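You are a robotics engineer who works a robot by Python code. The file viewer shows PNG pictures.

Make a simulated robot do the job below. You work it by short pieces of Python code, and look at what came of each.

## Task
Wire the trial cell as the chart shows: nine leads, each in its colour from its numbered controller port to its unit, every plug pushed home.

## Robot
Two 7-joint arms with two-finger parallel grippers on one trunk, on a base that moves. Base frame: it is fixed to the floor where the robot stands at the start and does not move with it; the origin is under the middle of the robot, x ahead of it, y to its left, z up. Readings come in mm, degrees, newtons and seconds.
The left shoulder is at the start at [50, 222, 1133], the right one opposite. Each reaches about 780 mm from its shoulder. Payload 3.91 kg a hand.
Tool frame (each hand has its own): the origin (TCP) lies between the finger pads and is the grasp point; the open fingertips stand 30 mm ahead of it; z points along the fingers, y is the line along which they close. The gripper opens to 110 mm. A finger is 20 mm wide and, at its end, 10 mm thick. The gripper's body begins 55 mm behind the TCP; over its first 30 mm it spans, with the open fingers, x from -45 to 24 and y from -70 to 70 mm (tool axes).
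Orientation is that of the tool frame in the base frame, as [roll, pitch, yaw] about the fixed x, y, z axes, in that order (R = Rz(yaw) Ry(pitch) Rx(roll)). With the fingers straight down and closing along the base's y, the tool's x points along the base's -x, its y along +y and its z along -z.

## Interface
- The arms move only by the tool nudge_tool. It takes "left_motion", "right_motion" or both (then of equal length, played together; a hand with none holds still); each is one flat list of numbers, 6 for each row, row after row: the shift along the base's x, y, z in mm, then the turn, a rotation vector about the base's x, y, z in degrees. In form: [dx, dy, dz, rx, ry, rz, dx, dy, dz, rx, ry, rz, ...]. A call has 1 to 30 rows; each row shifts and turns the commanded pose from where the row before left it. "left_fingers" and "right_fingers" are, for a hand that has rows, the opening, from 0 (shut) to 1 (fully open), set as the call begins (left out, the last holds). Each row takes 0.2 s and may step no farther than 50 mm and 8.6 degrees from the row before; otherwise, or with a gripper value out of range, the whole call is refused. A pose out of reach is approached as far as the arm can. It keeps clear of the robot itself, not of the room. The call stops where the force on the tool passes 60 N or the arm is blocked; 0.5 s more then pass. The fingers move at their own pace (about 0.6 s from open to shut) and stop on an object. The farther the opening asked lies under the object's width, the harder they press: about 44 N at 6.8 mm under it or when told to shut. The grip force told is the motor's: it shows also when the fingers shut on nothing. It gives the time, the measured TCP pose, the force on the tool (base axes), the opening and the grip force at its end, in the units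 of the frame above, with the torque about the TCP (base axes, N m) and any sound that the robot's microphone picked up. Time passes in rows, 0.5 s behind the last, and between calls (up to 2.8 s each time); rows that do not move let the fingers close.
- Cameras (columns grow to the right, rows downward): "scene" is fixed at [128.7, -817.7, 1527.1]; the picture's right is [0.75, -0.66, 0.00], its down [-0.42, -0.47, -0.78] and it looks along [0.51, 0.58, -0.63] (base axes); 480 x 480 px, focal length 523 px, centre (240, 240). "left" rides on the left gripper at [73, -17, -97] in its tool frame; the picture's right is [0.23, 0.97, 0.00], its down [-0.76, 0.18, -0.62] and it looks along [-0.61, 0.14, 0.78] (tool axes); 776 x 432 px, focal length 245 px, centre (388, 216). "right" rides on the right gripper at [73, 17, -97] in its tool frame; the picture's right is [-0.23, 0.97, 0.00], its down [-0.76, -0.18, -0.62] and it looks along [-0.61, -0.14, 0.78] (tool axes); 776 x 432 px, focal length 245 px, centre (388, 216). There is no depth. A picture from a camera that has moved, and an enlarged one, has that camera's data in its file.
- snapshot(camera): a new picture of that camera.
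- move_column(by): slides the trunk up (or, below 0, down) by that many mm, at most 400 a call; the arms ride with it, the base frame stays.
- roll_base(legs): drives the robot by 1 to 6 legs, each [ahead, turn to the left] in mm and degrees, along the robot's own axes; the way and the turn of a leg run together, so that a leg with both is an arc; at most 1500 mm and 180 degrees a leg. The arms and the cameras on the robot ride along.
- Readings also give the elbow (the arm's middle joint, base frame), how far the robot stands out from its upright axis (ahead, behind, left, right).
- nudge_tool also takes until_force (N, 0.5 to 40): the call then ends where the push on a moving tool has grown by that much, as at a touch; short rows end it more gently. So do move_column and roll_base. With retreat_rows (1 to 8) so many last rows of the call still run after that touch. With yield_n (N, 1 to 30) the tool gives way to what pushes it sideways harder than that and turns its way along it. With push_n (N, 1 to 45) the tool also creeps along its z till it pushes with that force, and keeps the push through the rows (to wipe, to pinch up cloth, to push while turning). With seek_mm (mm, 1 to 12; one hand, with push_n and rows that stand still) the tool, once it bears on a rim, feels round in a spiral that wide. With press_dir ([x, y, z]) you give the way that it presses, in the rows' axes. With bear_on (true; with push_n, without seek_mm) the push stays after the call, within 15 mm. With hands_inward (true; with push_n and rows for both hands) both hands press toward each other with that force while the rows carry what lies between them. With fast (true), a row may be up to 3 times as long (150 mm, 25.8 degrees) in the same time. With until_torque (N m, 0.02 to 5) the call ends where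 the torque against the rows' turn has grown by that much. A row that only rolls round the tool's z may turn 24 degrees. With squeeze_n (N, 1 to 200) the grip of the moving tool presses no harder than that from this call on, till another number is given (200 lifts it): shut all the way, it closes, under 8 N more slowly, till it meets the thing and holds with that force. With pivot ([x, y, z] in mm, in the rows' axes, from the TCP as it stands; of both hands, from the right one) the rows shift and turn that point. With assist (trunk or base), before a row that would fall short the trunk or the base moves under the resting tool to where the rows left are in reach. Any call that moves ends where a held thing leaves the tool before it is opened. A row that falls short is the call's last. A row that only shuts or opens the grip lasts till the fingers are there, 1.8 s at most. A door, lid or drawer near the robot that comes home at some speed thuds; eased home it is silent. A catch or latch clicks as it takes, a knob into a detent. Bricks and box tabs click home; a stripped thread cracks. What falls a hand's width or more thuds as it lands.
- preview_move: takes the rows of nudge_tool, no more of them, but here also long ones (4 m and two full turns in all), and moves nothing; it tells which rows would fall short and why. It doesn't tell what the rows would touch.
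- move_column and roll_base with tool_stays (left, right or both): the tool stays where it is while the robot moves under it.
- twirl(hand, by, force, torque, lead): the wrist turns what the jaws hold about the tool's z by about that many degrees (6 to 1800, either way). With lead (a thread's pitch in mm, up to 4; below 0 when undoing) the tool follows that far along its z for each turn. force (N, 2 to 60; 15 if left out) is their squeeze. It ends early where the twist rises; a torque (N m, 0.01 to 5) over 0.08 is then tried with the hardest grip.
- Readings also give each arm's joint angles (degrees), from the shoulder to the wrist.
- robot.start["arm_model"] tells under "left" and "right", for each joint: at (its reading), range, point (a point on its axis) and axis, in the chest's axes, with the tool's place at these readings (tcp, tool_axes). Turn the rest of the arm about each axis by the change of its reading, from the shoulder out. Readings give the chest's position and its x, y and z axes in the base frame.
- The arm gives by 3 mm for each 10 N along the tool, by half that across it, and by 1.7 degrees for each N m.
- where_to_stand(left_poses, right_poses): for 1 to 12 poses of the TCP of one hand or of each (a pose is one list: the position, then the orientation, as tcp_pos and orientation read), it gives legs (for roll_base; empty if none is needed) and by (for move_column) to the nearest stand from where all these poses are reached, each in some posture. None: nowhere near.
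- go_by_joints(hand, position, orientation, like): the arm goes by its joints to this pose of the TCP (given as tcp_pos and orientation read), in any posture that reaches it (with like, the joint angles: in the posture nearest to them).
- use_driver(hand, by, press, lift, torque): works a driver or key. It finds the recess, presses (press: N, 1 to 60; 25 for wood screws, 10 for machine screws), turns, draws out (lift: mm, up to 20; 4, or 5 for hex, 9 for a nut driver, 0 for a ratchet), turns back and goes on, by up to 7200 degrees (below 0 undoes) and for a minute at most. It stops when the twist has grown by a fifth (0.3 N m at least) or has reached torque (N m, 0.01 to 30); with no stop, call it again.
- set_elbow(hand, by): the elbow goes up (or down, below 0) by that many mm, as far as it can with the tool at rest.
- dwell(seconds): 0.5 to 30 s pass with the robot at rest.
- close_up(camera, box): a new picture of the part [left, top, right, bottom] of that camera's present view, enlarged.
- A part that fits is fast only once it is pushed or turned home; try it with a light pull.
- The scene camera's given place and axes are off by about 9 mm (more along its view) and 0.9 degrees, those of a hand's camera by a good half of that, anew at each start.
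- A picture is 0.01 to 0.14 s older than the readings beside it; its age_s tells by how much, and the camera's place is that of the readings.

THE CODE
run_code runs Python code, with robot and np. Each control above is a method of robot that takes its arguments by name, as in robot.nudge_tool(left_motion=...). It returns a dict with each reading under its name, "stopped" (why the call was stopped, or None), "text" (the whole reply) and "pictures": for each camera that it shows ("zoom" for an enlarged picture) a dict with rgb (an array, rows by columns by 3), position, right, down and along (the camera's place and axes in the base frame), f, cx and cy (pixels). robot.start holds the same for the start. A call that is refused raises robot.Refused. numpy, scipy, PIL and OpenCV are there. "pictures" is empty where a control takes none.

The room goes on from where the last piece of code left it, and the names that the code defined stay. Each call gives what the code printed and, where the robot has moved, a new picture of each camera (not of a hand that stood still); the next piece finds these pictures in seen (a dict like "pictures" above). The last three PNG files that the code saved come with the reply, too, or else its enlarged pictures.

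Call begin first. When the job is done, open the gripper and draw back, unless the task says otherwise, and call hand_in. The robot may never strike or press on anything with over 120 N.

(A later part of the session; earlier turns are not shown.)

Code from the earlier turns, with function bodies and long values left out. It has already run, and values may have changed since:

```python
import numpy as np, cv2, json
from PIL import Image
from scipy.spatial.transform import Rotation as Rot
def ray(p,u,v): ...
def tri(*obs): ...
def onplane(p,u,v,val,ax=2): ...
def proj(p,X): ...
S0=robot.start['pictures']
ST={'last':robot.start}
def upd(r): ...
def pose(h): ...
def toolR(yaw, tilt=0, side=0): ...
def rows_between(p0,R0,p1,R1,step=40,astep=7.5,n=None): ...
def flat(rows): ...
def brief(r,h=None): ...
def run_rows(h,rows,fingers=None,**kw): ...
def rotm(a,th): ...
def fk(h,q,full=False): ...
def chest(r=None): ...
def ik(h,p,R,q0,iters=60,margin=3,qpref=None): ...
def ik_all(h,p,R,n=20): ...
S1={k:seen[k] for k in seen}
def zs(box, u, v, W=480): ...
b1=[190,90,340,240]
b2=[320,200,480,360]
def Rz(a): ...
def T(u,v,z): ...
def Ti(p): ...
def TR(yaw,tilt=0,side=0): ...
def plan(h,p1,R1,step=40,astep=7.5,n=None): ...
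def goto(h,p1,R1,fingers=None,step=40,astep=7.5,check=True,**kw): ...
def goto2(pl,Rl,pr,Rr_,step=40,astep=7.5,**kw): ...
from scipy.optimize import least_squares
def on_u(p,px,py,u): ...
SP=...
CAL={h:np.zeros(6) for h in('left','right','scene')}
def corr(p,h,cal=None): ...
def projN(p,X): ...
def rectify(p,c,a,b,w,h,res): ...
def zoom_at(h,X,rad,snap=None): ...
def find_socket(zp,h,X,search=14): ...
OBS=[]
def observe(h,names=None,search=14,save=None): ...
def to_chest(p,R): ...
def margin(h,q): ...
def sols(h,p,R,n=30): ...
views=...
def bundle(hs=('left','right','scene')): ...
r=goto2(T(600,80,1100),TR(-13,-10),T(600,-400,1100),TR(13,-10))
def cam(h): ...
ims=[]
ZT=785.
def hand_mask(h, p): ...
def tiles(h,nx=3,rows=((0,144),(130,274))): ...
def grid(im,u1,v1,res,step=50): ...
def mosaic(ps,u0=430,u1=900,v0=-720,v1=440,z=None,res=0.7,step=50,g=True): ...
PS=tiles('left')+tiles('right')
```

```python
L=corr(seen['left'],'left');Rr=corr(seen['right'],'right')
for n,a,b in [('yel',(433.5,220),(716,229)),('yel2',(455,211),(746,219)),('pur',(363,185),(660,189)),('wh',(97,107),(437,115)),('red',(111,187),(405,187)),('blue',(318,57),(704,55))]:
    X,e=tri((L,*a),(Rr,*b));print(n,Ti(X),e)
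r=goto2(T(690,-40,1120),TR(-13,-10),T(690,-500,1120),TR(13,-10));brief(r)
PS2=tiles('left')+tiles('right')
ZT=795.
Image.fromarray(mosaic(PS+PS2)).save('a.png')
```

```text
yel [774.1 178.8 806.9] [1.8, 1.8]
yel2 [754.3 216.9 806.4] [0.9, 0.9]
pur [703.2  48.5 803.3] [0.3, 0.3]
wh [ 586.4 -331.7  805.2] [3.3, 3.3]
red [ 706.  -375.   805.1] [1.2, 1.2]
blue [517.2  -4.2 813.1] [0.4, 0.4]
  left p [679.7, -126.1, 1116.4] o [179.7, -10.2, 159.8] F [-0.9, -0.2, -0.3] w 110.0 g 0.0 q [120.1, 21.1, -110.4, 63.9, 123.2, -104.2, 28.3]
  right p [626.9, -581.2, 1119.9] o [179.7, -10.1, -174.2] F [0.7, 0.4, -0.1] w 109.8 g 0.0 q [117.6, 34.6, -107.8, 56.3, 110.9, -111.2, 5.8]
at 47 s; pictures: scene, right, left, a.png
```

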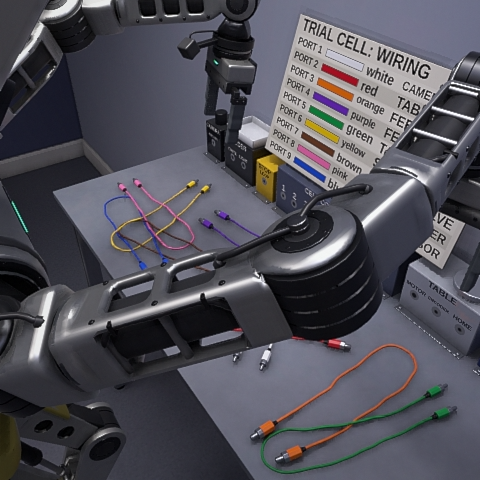

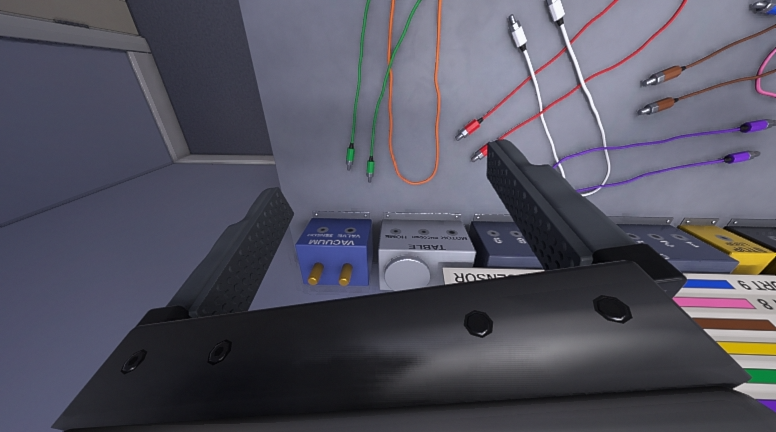

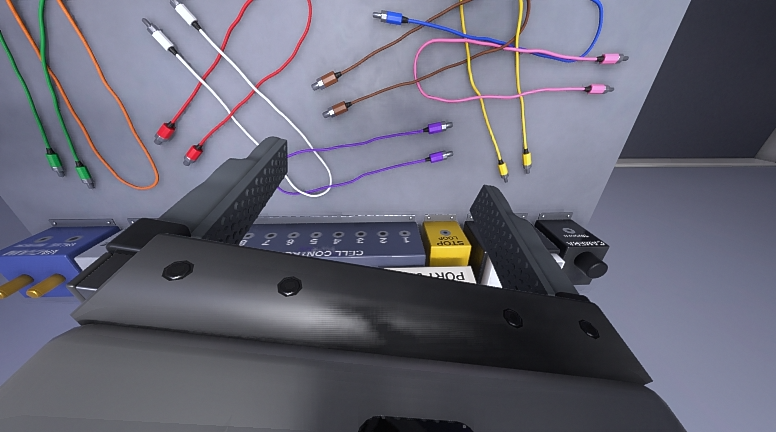

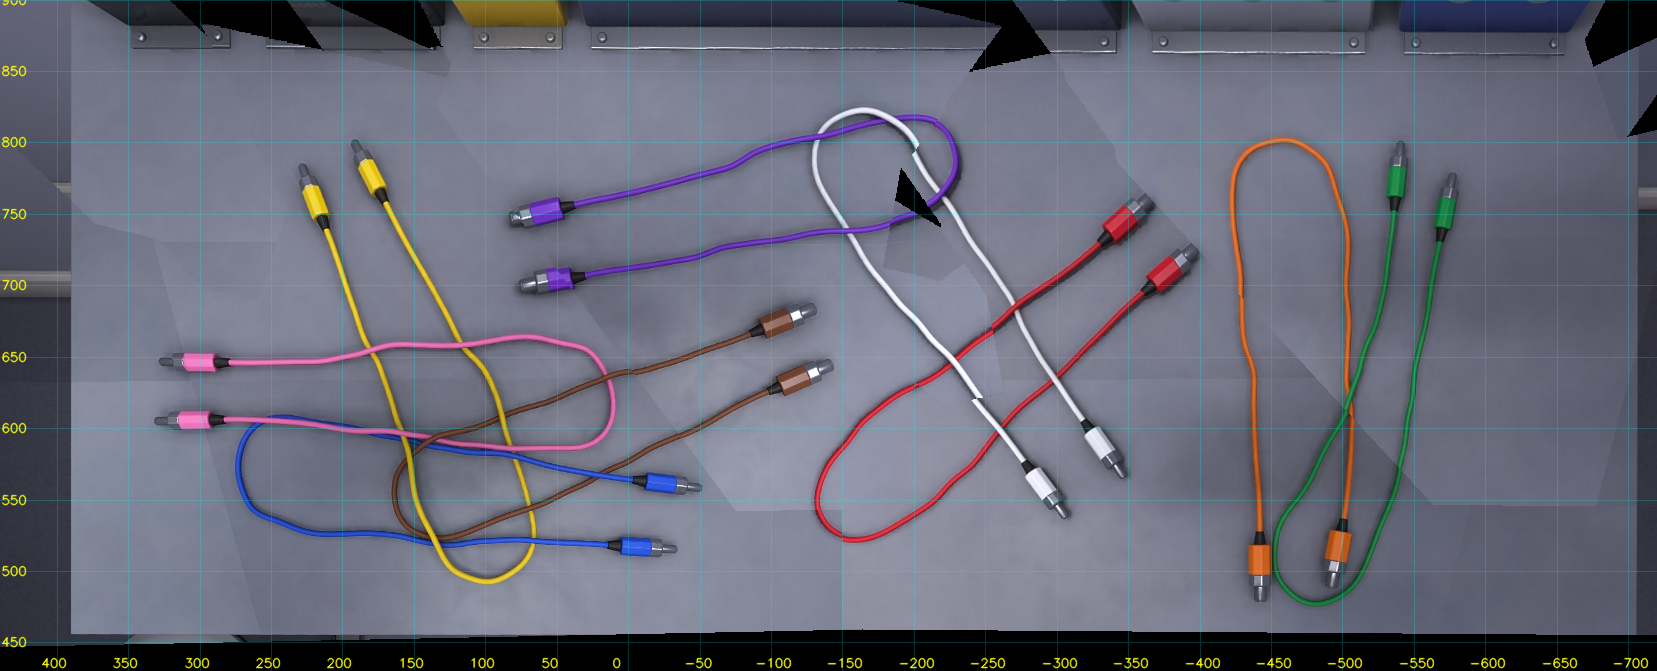

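```python
Image.fromarray(mosaic(PS[:6],470,700,-80,340,res=0.3,z=800)).save('a.png')
Image.fromarray(mosaic(PS2[:6],520,850,-420,-60,res=0.33,z=800)).save('b.png')
r=goto2(T(600,80,1050),TR(-13,-10),T(640,-330,1080),TR(13,-10))
z=corr(robot.close_up(camera='left',box=[320,20,540,190])['pictures']['zoom'],'left')
Image.fromarray(z['rgb']).resize((1552,864)).save('c.png')
```

```text
at 49 s; pictures: scene, right, left, a.png, b.png, c.png
```

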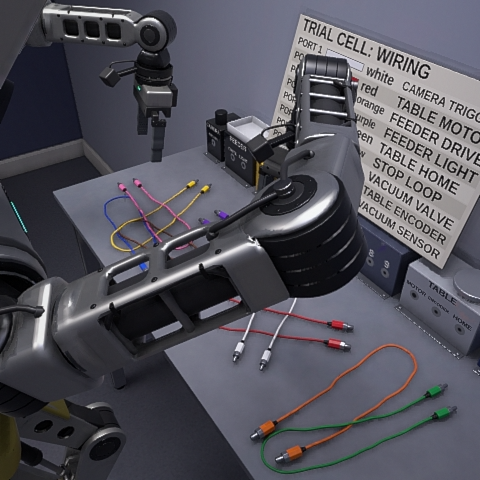

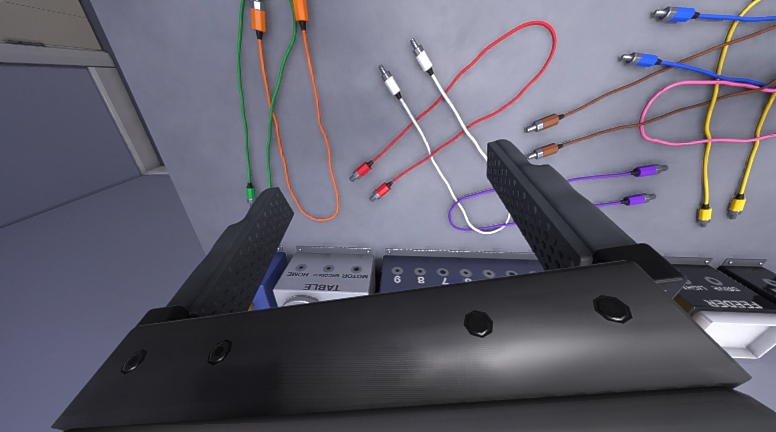

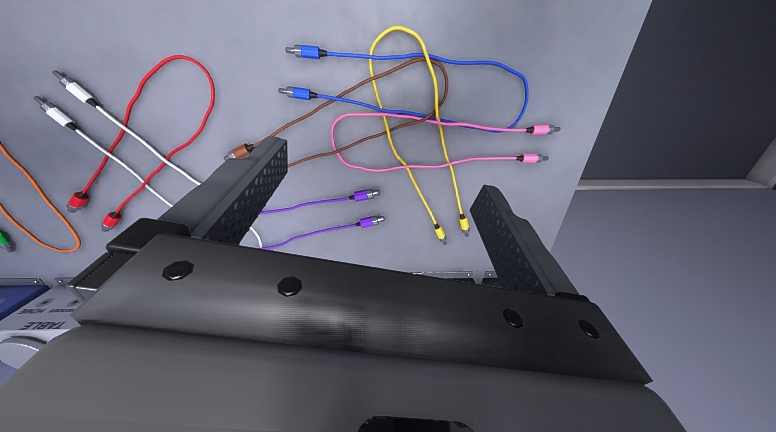

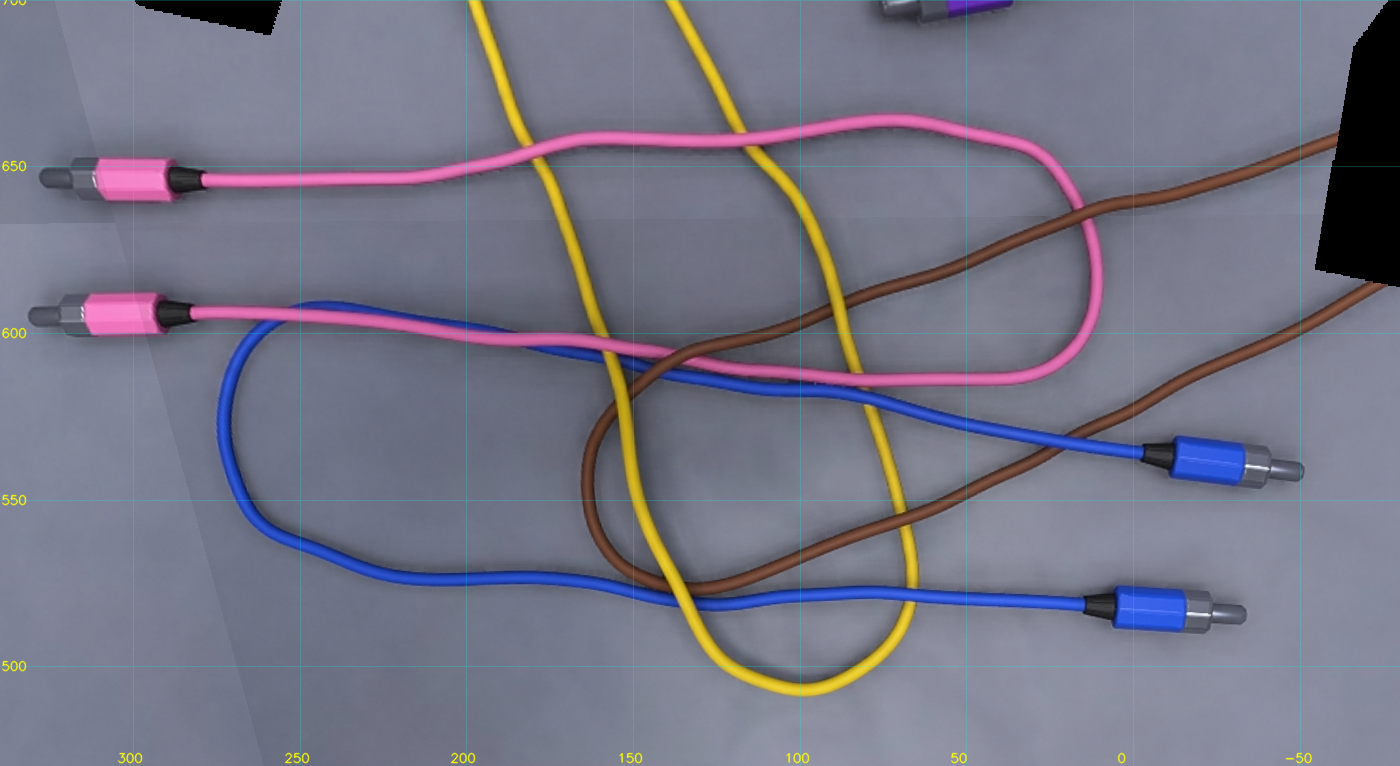

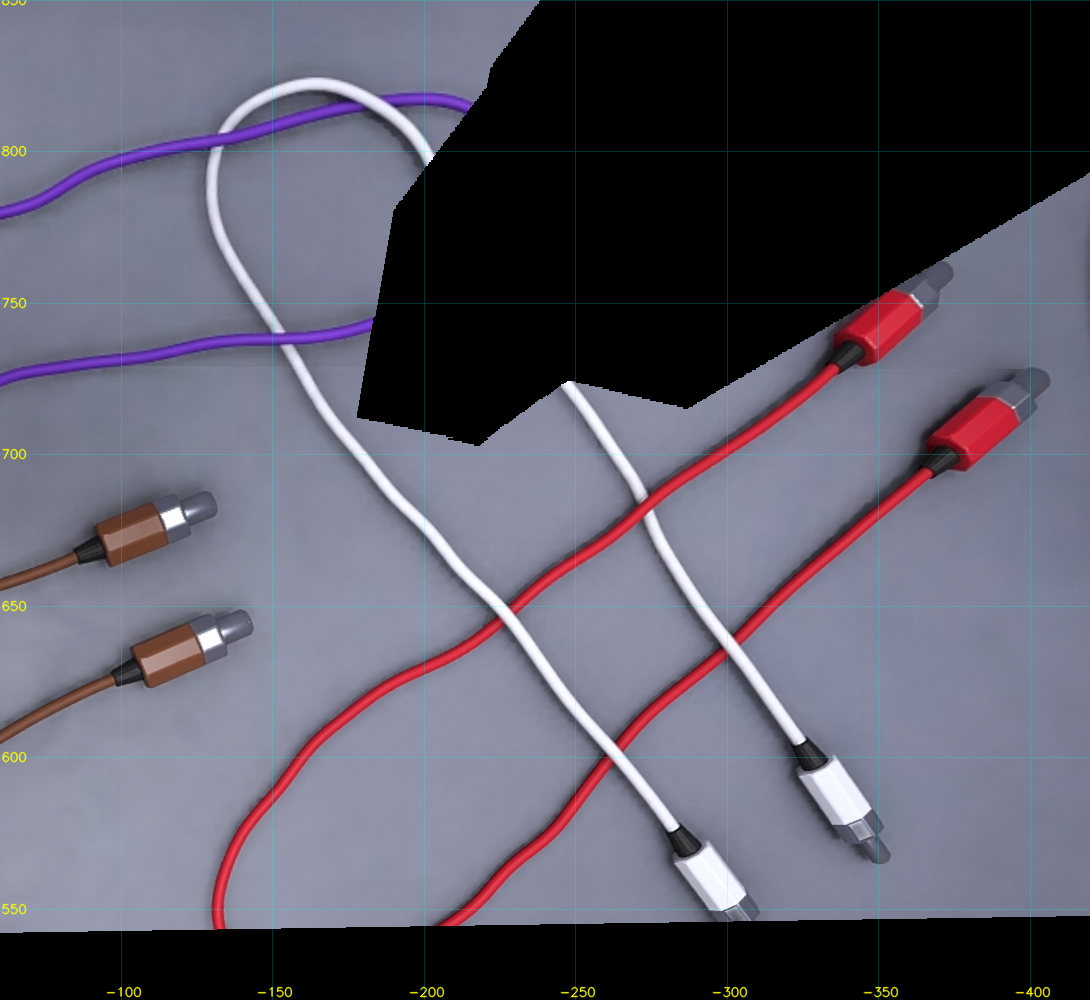

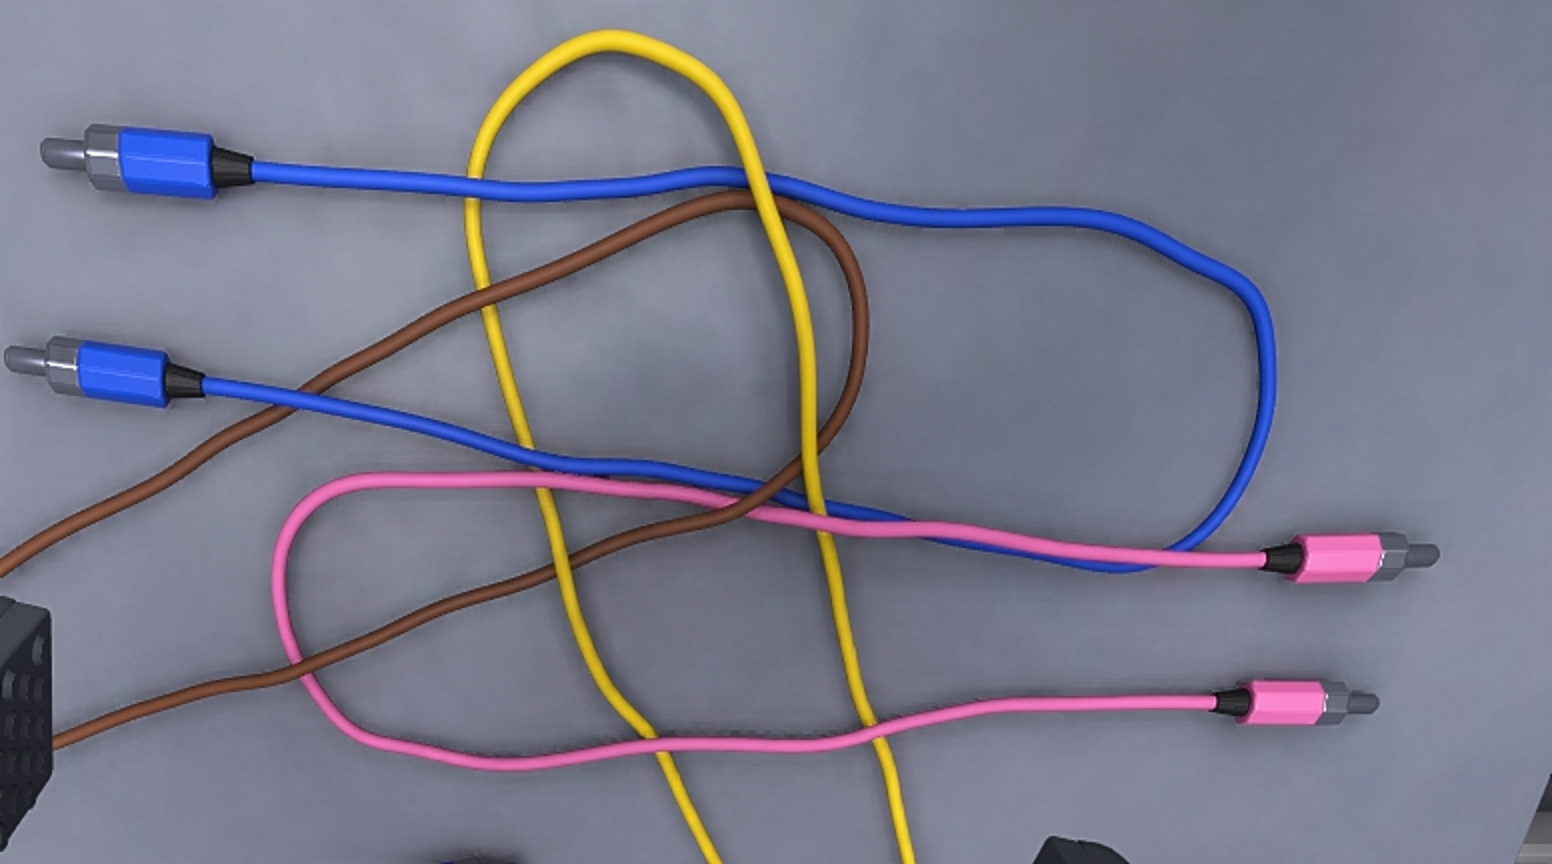

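```python
c,Rc=chest();print(Ti(c))
L=corr(S1['left'],'left')
def grasp_pose(G,yaw,tilt,s):
    R=TR(yaw,tilt);return np.array(G)+R[:,2]*(s-30),R
for h,names in(('left',['cam','drive','p4','p6','p8']),('right',['p2','p4','p7','home','sensor'])):
    for n in names:
        out=[]
        for du in(0,40,70):
            p,R=grasp_pose(SP[n]-T(16+du,0,0),0,20,2)
            q,e=ik(h,*to_chest(p,R),[95,45,-110,80,75,-50,50]);out.append((round(e,3),round(q[3]),round(margin(h,q).min())))
        print(h,n,out)
r=goto('right',T(420,-520,1020),TR(100,15));brief(r,'right')
```

```text
[ 185.9 -179.8 1131.4]
left cam [(np.float64(0.139), 25, 23), (np.float64(0.0), 28, 26), (np.float64(0.0), 48, 40)]
left drive [(np.float64(0.0), 28, 26), (np.float64(0.0), 54, 39), (np.float64(0.0), 66, 37)]
left p4 [(np.float64(0.0), 34, 25), (np.float64(0.0), 57, 34), (np.float64(0.001), 69, 38)]
left p6 [(np.float64(0.099), 23, 12), (np.float64(0.0), 40, 19), (np.float64(0.0), 56, 24)]
left p8 [(np.float64(0.431), 25, 11), (np.float64(0.067), 20, 3), (np.float64(0.0), 30, 5)]
right p2 [(np.float64(0.391), 26, 3), (np.float64(0.292), 30, 3), (np.float64(0.238), 33, 3)]
right p4 [(np.float64(0.442), 25, 10), (np.float64(0.051), 21, 3), (np.float64(0.0), 35, 8)]
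right p7 [(np.float64(0.002), 8, 6), (np.float64(0.0), 49, 27), (np.float64(0.0), 63, 32)]
right home [(np.float64(0.0), 35, 33), (np.float64(0.0), 58, 38), (np.float64(0.0), 70, 36)]
right sensor [(np.float64(0.106), 25, 23), (np.float64(0.0), 36, 34), (np.float64(0.0), 53, 40)]
  right p [352.3, -569.4, 1021.0] o [-179.6, 14.9, -86.7] F [-0.3, -0.7, -0.3] w 109.8 g 0.1 q [115.1, 101.4, -94.8, 133.3, 114.4, -101.4, -64.8]
at 52 s; pictures: scene, right
```

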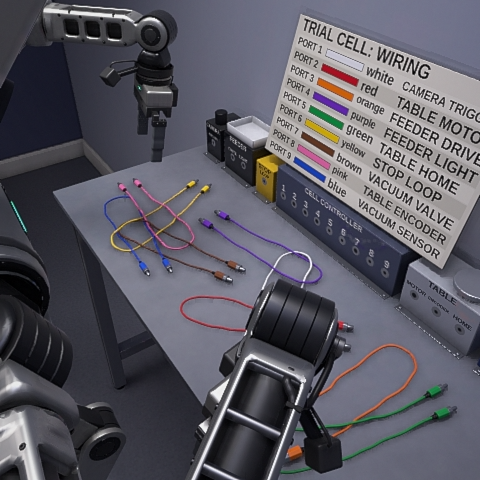

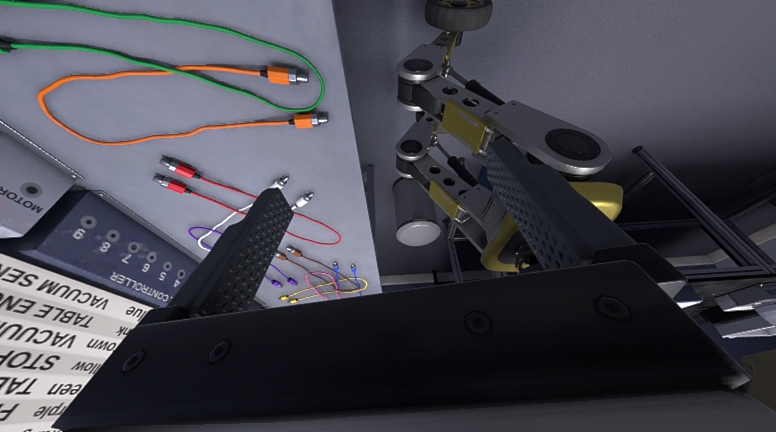

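```python
p=corr(seen['right'],'right')
def on_v(p,px,py,v):
    o,d=ray(p,px,py);o=Ti(o);d=Ti(d);return o+d*(v-o[1])/d[1]
print('knee R',on_v(p,398,70,-330),on_v(p,398,70,-380),'knee L',on_v(p,396,150,-40),'pelvis',on_v(p,481,258,-50),on_v(p,481,258,-180))
# chart corners
s=corr(S0['scene'],'scene');a=corr(seen['right'],'right')
r=goto('right',T(640,-420,1000),TR(0,20))
p=cam('right')
Image.fromarray(p['rgb']).save('a.png')
CH=p
```

```text
knee R [ 365.5 -330.   425.4] [ 374.6 -380.   543.5] knee L [371.1 -40.  373.4] pelvis [193.7 -50.  821.9] [ 245.4 -180.   883.3]
at 56 s; pictures: scene, right, a.png
```

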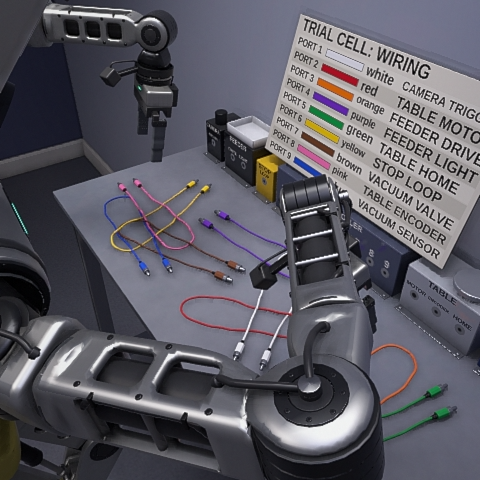

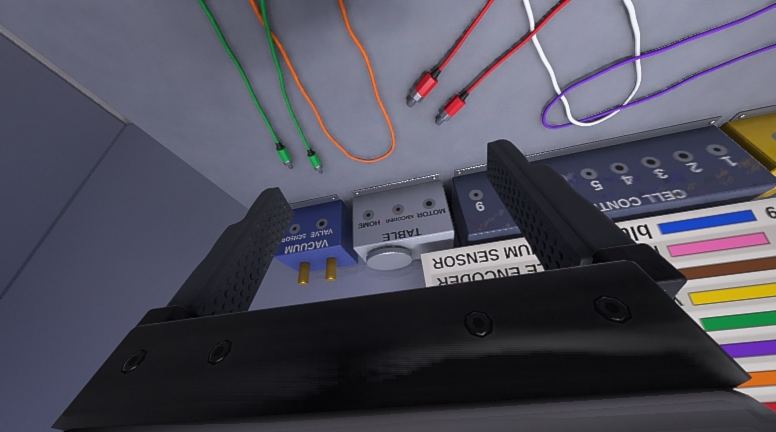

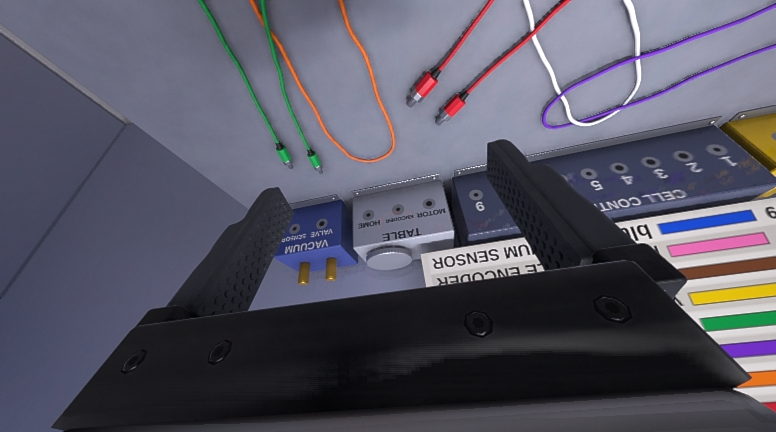

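```python
X,e=tri((s,441,286),(CH,421,253));print('chart BR',Ti(X),e)
print('chart TL on v',[on_v(s,302,14,v) for v in(40,60,80)],'BL',[on_v(s,273,155,v) for v in(40,60,80)])
print('ctrl top',on_u(s,*zs(b2,247,166),877.5),'table unit top',on_u(s,*zs(b2,268,193),877.5),'feeder tray',on_u(s,*zs(b1,203,165),882))
r=goto2(T(560,60,1030),TR(0,15),T(560,-420,1000),TR(0,20))
r=upd(robot.roll_base(legs=[[70,1.5]]));print(r['text'])
print(Ti(chest()[0]))
```

```text
chart BR [ 881.  -425.3  911.3] [13.2, 13.2]
chart TL on v [array([ 930.8,   40. , 1228.7]), array([ 947.8,   60. , 1221.6]), array([ 964.8,   80. , 1214.4])] BL [array([873.1,  40. , 936. ]), array([888.7,  60. , 921.8]), array([904.3,  80. , 907.5])]
ctrl top [ 877.5 -345.4  908.4] table unit top [ 877.5 -364.   900.2] feeder tray [882.  128.9 928. ]
clock: 58.1
left_tcp_pos: [625.3, -11.7, 1030.0]
left_orientation: [179.8, 14.8, 174.6]
left_force: [-0.1, -0.1, -0.1]
left_moment: [0.05, 0.0, 0.02]
left_gripper_width: 110.0
left_finger_force: 0.0
left_joint angles: [131.8, 66.4, -117.9, 130.9, 95.7, -81.5, 63.1]
left_elbow: [450.8, 250.9, 1215.7]
right_tcp_pos: [582.5, -486.8, 998.6]
right_orientation: [179.9, 19.7, 174.8]
right_force: [0.1, 0.0, -0.5]
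right_moment: [-0.02, -0.01, -0.01]
right_gripper_width: 109.8
right_finger_force: 0.0
right_joint angles: [112.5, 65.4, -104.3, 132.3, 83.2, -79.8, 65.4]
right_elbow: [350.7, -715.9, 1182.6]
trunk travel left (down, up): [-375.0, 107.0]
robot x, y, heading: [230.7, -212.7, -7.2]
stands out: [407.0, 293.0, 554.0, 547.0]
chest position: [230.9, -213.2, 1133.4]
chest axes: [[0.9919, -0.1267, -0.0004], [0.1267, 0.9919, 0.0], [0.0004, 0.0, 1.0]]
[ 255.5 -182.9 1133.4]
at 58 s; pictures: scene, right, left
```

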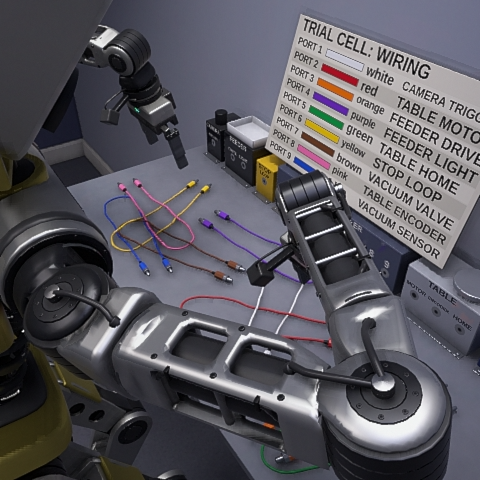

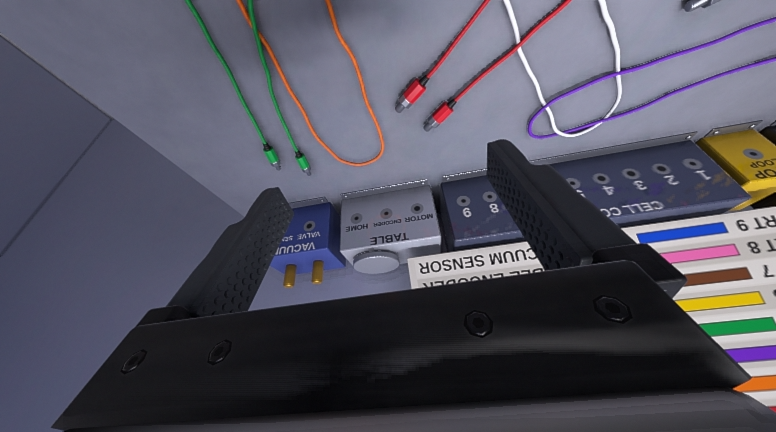

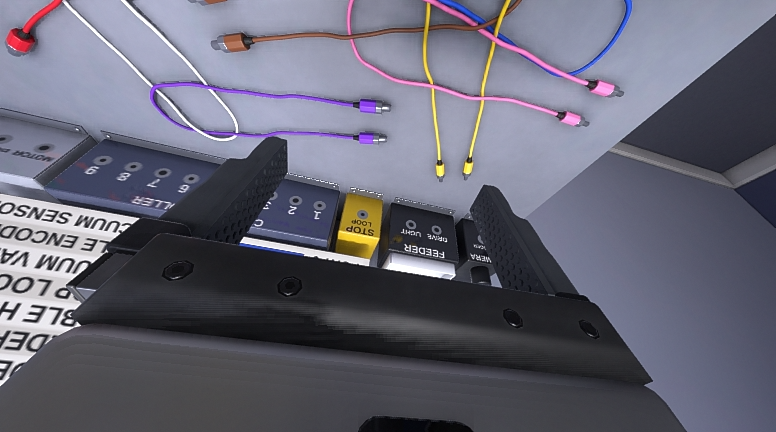

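```python
observe('left',['drive','stop','p1','p7','p9']);observe('right',['p1','p4','p9','enc','valve'],save='b.png')
def settle(h,p,R,tol=0.7,atol=0.35,n=3,**kw):
    r=ST['last']
    for i in range(n):
        p0,R0=pose(h);dp=np.array(p)-p0;da=np.linalg.norm(Rot.from_matrix(R@R0.T).as_rotvec(degrees=True))
        if np.linalg.norm(dp)<tol and da<atol: break
        r=run_rows(h,rows_between(p0,R0,p,R)+[[0]*6],**kw)
        if r['stopped']: break
    return r
def low_corner(h):
    p,R=pose(h);w=ST['last'][h+'_gripper_width']/2
    return min((p+R@np.array([x,y,30]))[2] for x in(-10,10) for y in(-w,w))
for h,(u,v) in(('right',(660,-385)),('left',(810,100))):
    p,R=grasp_pose(T(u,v,820),0,20,0)
    r=goto(h,p+[0,0,60],R,fingers=0.2);r=goto(h,p,R);print('err',pose(h)[0]-p)
    r=settle(h,p,R);print('err',pose(h)[0]-p,low_corner(h))
    r=run_rows(h,[[0,0,-3,0,0,0]]*3+[[0,0,-1,0,0,0]]*20,until_force=2.5)
    brief(r,h);print(h,'low corner',low_corner(h))
    r=run_rows(h,[[0,0,20,0,0,0]]*3)
```

```text
left {'drive': ([-0.7, 0.2], np.float64(9.8)), 'stop': ([-0.6, 0.3], np.float64(7.0)), 'p1': ([-0.7, 0.1], np.float64(7.0))}
right {'p4': ([-0.0, -0.7], np.float64(9.9)), 'p9': ([-0.8, -1.7], np.float64(7.0)), 'enc': ([-0.2, -1.3], np.float64(7.0)), 'valve': ([-0.6, -1.6], np.float64(9.9))}
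err [-0.4  4.5  2.8]
err [ 0.6 -1.6 -1.1] 815.4781135353297
STOP stopped in row 12 (right hand): the force on the tool changed by as much as was asked; the commanded pose now lies on the row's line, as far along as the tool got
  right p [597.3, -464.0, 831.3] o [-180.0, 20.3, 173.1] F [0.5, 0.3, 0.6] w 21.7 g 0.1 q [91.5, 54.3, -117.8, 125.6, 52.8, -63.9, 82.8]
  STOPPED stopped in row 12 (right hand): the force on the tool changed by as much as was asked; the commanded pose now lies on the row's line, as far along as the tool got
right low corner 799.6939754459105
err [-0.7  1.6  2. ]
err [ 0.7 -2.6  2.1] 818.6681771153653
STOP stopped in row 15 (left hand): the force on the tool changed by as much as was asked; the commanded pose now lies on the row's line, as far along as the tool got
  left p [805.4, -1.6, 831.1] o [-179.9, 20.1, 173.0] F [-0.7, 0.4, 0.9] w 22.0 g 0.0 q [96.6, 46.4, -123.7, 88.3, 78.9, -46.8, 49.4]
  STOPPED stopped in row 15 (left hand): the force on the tool changed by as much as was asked; the commanded pose now lies on the row's line, as far along as the tool got
left low corner 799.4725890947611
at 75 s; pictures: scene, right, left, b.png
```

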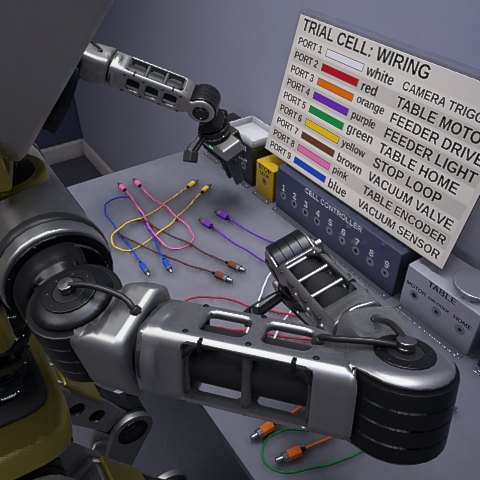

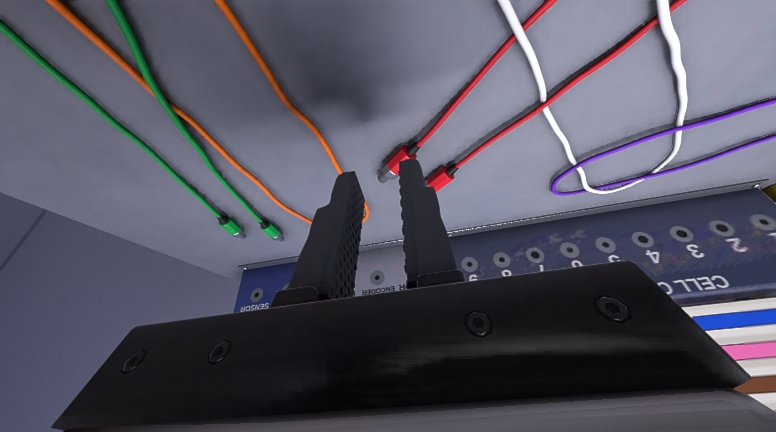

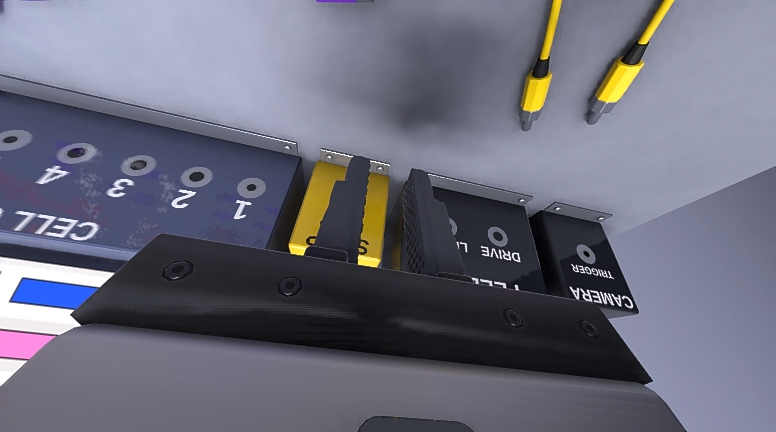

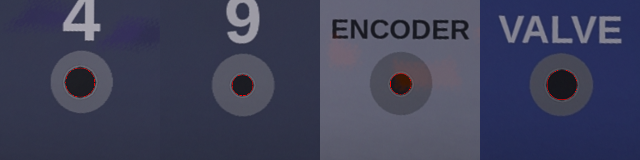

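```python
ZT=799.8
h='right'
p0,R0=pose(h)
def show(tag):
    p,R=pose(h);print(tag,Ti(p-p0),np.round(Rot.from_matrix(R@R0.T).as_rotvec(degrees=True),2),ST['last']['clock'],ST['last']['chest position'],ST['last'][h+'_joint angles'])
upd(robot.dwell(seconds=1));show('dwell')
upd(robot.dwell(seconds=2));show('dwell')
for d in([0,1,0],[0,1,0],[0,1,0],[0,-1,0],[0,-1,0],[0,-1,0],[0,0,1],[0,0,1],[0,0,-1],[0,0,-1],[0,10,0],[0,0,0],[0,-10,0],[0,0,0]):
    run_rows(h,[list(T(*d))+[0,0,0]]);show(str(d))
```

```text
dwell [0. 0. 0.] [0. 0. 0.] 75.9 [232.2, -211.9, 1131.6] [99.0, 56.4, -114.6, 129.2, 62.2, -68.6, 79.3]
dwell [0. 0. 0.] [0. 0. 0.] 77.9 [232.2, -211.9, 1131.6] [99.0, 56.4, -114.6, 129.2, 62.2, -68.6, 79.3]
[0, 1, 0] [0. 0. 0.] [0. 0. 0.] 78.1 [232.2, -211.9, 1131.6] [99.0, 56.4, -114.6, 129.2, 62.2, -68.6, 79.3]
[0, 1, 0] [ 0.8  1.8 -0.3] [-0.  -0.  -0.1] 78.5 [232.2, -211.9, 1131.6] [99.0, 56.1, -114.5, 129.3, 62.2, -68.7, 79.6]
[0, 1, 0] [-0.3  4.2  0.9] [0. 0. 0.] 79.1 [232.2, -211.9, 1131.6] [99.0, 55.8, -114.3, 129.3, 62.3, -69.0, 79.9]
[0, -1, 0] [-1.   2.4  0.1] [0. 0. 0.] 79.7 [232.2, -211.9, 1131.6] [98.9, 56.1, -114.4, 129.3, 62.1, -68.8, 79.7]
[0, -1, 0] [-1.2  2.4  0. ] [0. 0. 0.] 80.0 [232.2, -211.9, 1131.6] [98.9, 56.1, -114.4, 129.4, 62.1, -68.8, 79.7]
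[0, -1, 0] [ 0.7 -0.4  0.5] [0. 0. 0.] 80.6 [232.2, -211.9, 1131.6] [98.9, 56.5, -114.5, 129.3, 62.1, -68.7, 79.3]
[0, 0, 1] [0.5 0.4 2.8] [ 0.1 -0.3 -0.1] 81.1 [232.2, -211.9, 1131.6] [99.0, 56.6, -114.4, 129.4, 62.3, -68.8, 79.2]
[0, 0, 1] [0.5 0.4 2.8] [ 0.1 -0.3 -0.1] 81.4 [232.2, -211.9, 1131.6] [99.0, 56.6, -114.4, 129.4, 62.3, -68.8, 79.2]
[0, 0, -1] [0.  1.3 0.5] [0. 0. 0.] 81.9 [232.2, -211.9, 1131.6] [98.9, 56.5, -114.4, 129.3, 62.1, -68.7, 79.3]
[0, 0, -1] [ 0.4  1.6 -0.8] [0. 0. 0.] 82.4 [232.3, -211.9, 1131.6] [98.7, 56.3, -114.5, 129.2, 62.0, -68.7, 79.4]
[0, 10, 0] [-0.2  9.6 -1.5] [-0.  -0.3 -0. ] 83.0 [232.4, -211.7, 1131.6] [98.2, 54.3, -113.9, 129.0, 61.9, -69.3, 81.2]
[0, 0, 0] [-0.3  9.2 -1.5] [-0.  -0.3 -0. ] 83.2 [232.2, -211.9, 1131.6] [98.2, 54.3, -113.9, 129.0, 61.9, -69.3, 81.2]
[0, -10, 0] [-0.6  0.  -1.2] [-0.  -0.1  0. ] 83.9 [232.3, -211.8, 1131.6] [98.3, 56.5, -114.2, 129.3, 61.8, -68.8, 79.3]
[0, 0, 0] [-0.5  0.  -1.1] [-0.  -0.1  0. ] 84.2 [232.2, -211.9, 1131.6] [98.3, 56.5, -114.1, 129.2, 61.9, -68.8, 79.3]
at 84 s; pictures: scene
```

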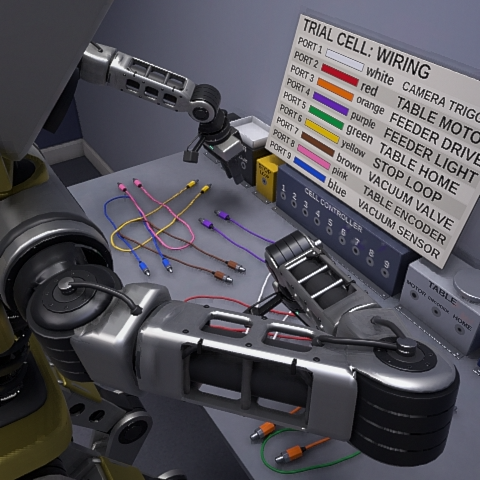

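```python
CMD={h:pose(h) for h in('left','right')}
def sync(h,k=1.0):
    p,R=pose(h);pc,Rc=CMD[h]
    CMD[h]=(pc+k*(p-pc),Rot.from_rotvec(k*Rot.from_matrix(R@Rc.T).as_rotvec()).as_matrix()@Rc)
def apply_rows(h,rows):
    p,R=CMD[h]
    for r in rows: p=p+np.array(r[:3]);R=Rot.from_rotvec(r[3:],degrees=True).as_matrix()@R
    CMD[h]=(p,R)
LOG=[]
def run_rows(h,rows,fingers=None,blend=0.3,**kw):
    r=None
    for i in range(0,len(rows),30):
        a={h+'_motion':flat(rows[i:i+30])}
        if fingers is not None: a[h+'_fingers']=fingers
        r=upd(robot.nudge_tool(**a,**kw));LOG.append(r['text'])
        extra=[l for l in r['text'].split('\n') if any(k in l.lower() for k in('sound','click','thud','short','heard','slip','left the','crack'))]
        if extra: print('  >>',extra)
        if r['stopped']: print('STOP',r['stopped']);sync(h);break
        apply_rows(h,rows[i:i+30])
        if 'push_n' in kw or np.linalg.norm(pose(h)[0]-CMD[h][0])>8: sync(h)
        else: sync(h,blend)
    return r
def plan(h,p1,R1,step=40,astep=7.5,n=None):
    p0,R0=CMD[h];return rows_between(p0,R0,p1,R1,step,astep,n)
def goto2(pl,Rl,pr,Rr_,step=40,astep=7.5,**kw):
    n=max(len(plan('left',pl,Rl,step,astep)),len(plan('right',pr,Rr_,step,astep)))
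    a=plan('left',pl,Rl,n=n);b=plan('right',pr,Rr_,n=n)
    t=robot.preview_move(left_motion=flat(a),right_motion=flat(b))['text']
    if 'every row is in reach' not in t:
        print('PREVIEW',t.split('\n')[0]);raise RuntimeError('unreachable')
    r=upd(robot.nudge_tool(left_motion=flat(a),right_motion=flat(b),**kw))
    for h,rows in(('left',a),('right',b)):
        apply_rows(h,rows);sync(h,1.0 if r['stopped'] else 0.3)
    if r['stopped']: print('STOP',r['stopped'])
    return r
def settle(h,p,R,tol=1.2,n=3,**kw):
    r=ST['last']
    for i in range(n):
        if np.linalg.norm(pose(h)[0]-p)<tol and np.linalg.norm(Rot.from_matrix(R@pose(h)[1].T).as_rotvec(degrees=True))<0.6: break
        r=run_rows(h,plan(h,p,R),blend=0.4,**kw)
        if r['stopped']: break
    return r
pr,Rr_=grasp_pose(T(707,-376,860),-48,5,0);pl,Rl=grasp_pose(T(775,200,860),24,5,0)
r=goto2(pl,Rl,pr,Rr_,left_fingers=1,right_fingers=1);brief(r)
ims=[];ZV={}
for h,(u,v) in(('right',(707,-376)),('left',(763,219))):
    zp=corr(zoom_at(h,T(u,v,808),45),h);ZV[h]=zp
    ims.append(zp['rgb']);
Image.fromarray(np.vstack(ims)).save('a.png')
Image.fromarray(np.hstack([mosaic([ZV['right']],667,747,-416,-336,z=808,res=0.1,step=10),mosaic([ZV['left']],723,803,179,259,z=806,res=0.1,step=10)])).save('b.png')
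```

```text
left p [786.9, 98.8, 890.5] o [-179.8, 5.0, -163.4] F [-0.2, -0.2, -0.8] w 109.9 g 0.1 q [104.6, 54.1, -122.7, 79.7, 98.9, -67.8, 46.3]
  right p [653.5, -458.6, 891.3] o [-179.9, 4.7, 124.7] F [-0.5, 0.5, 0.1] w 109.9 g 0.2 q [96.8, 42.6, -108.2, 103.4, 87.2, -77.1, 108.8]
at 86 s; pictures: scene, right, left, a.png, b.png
```

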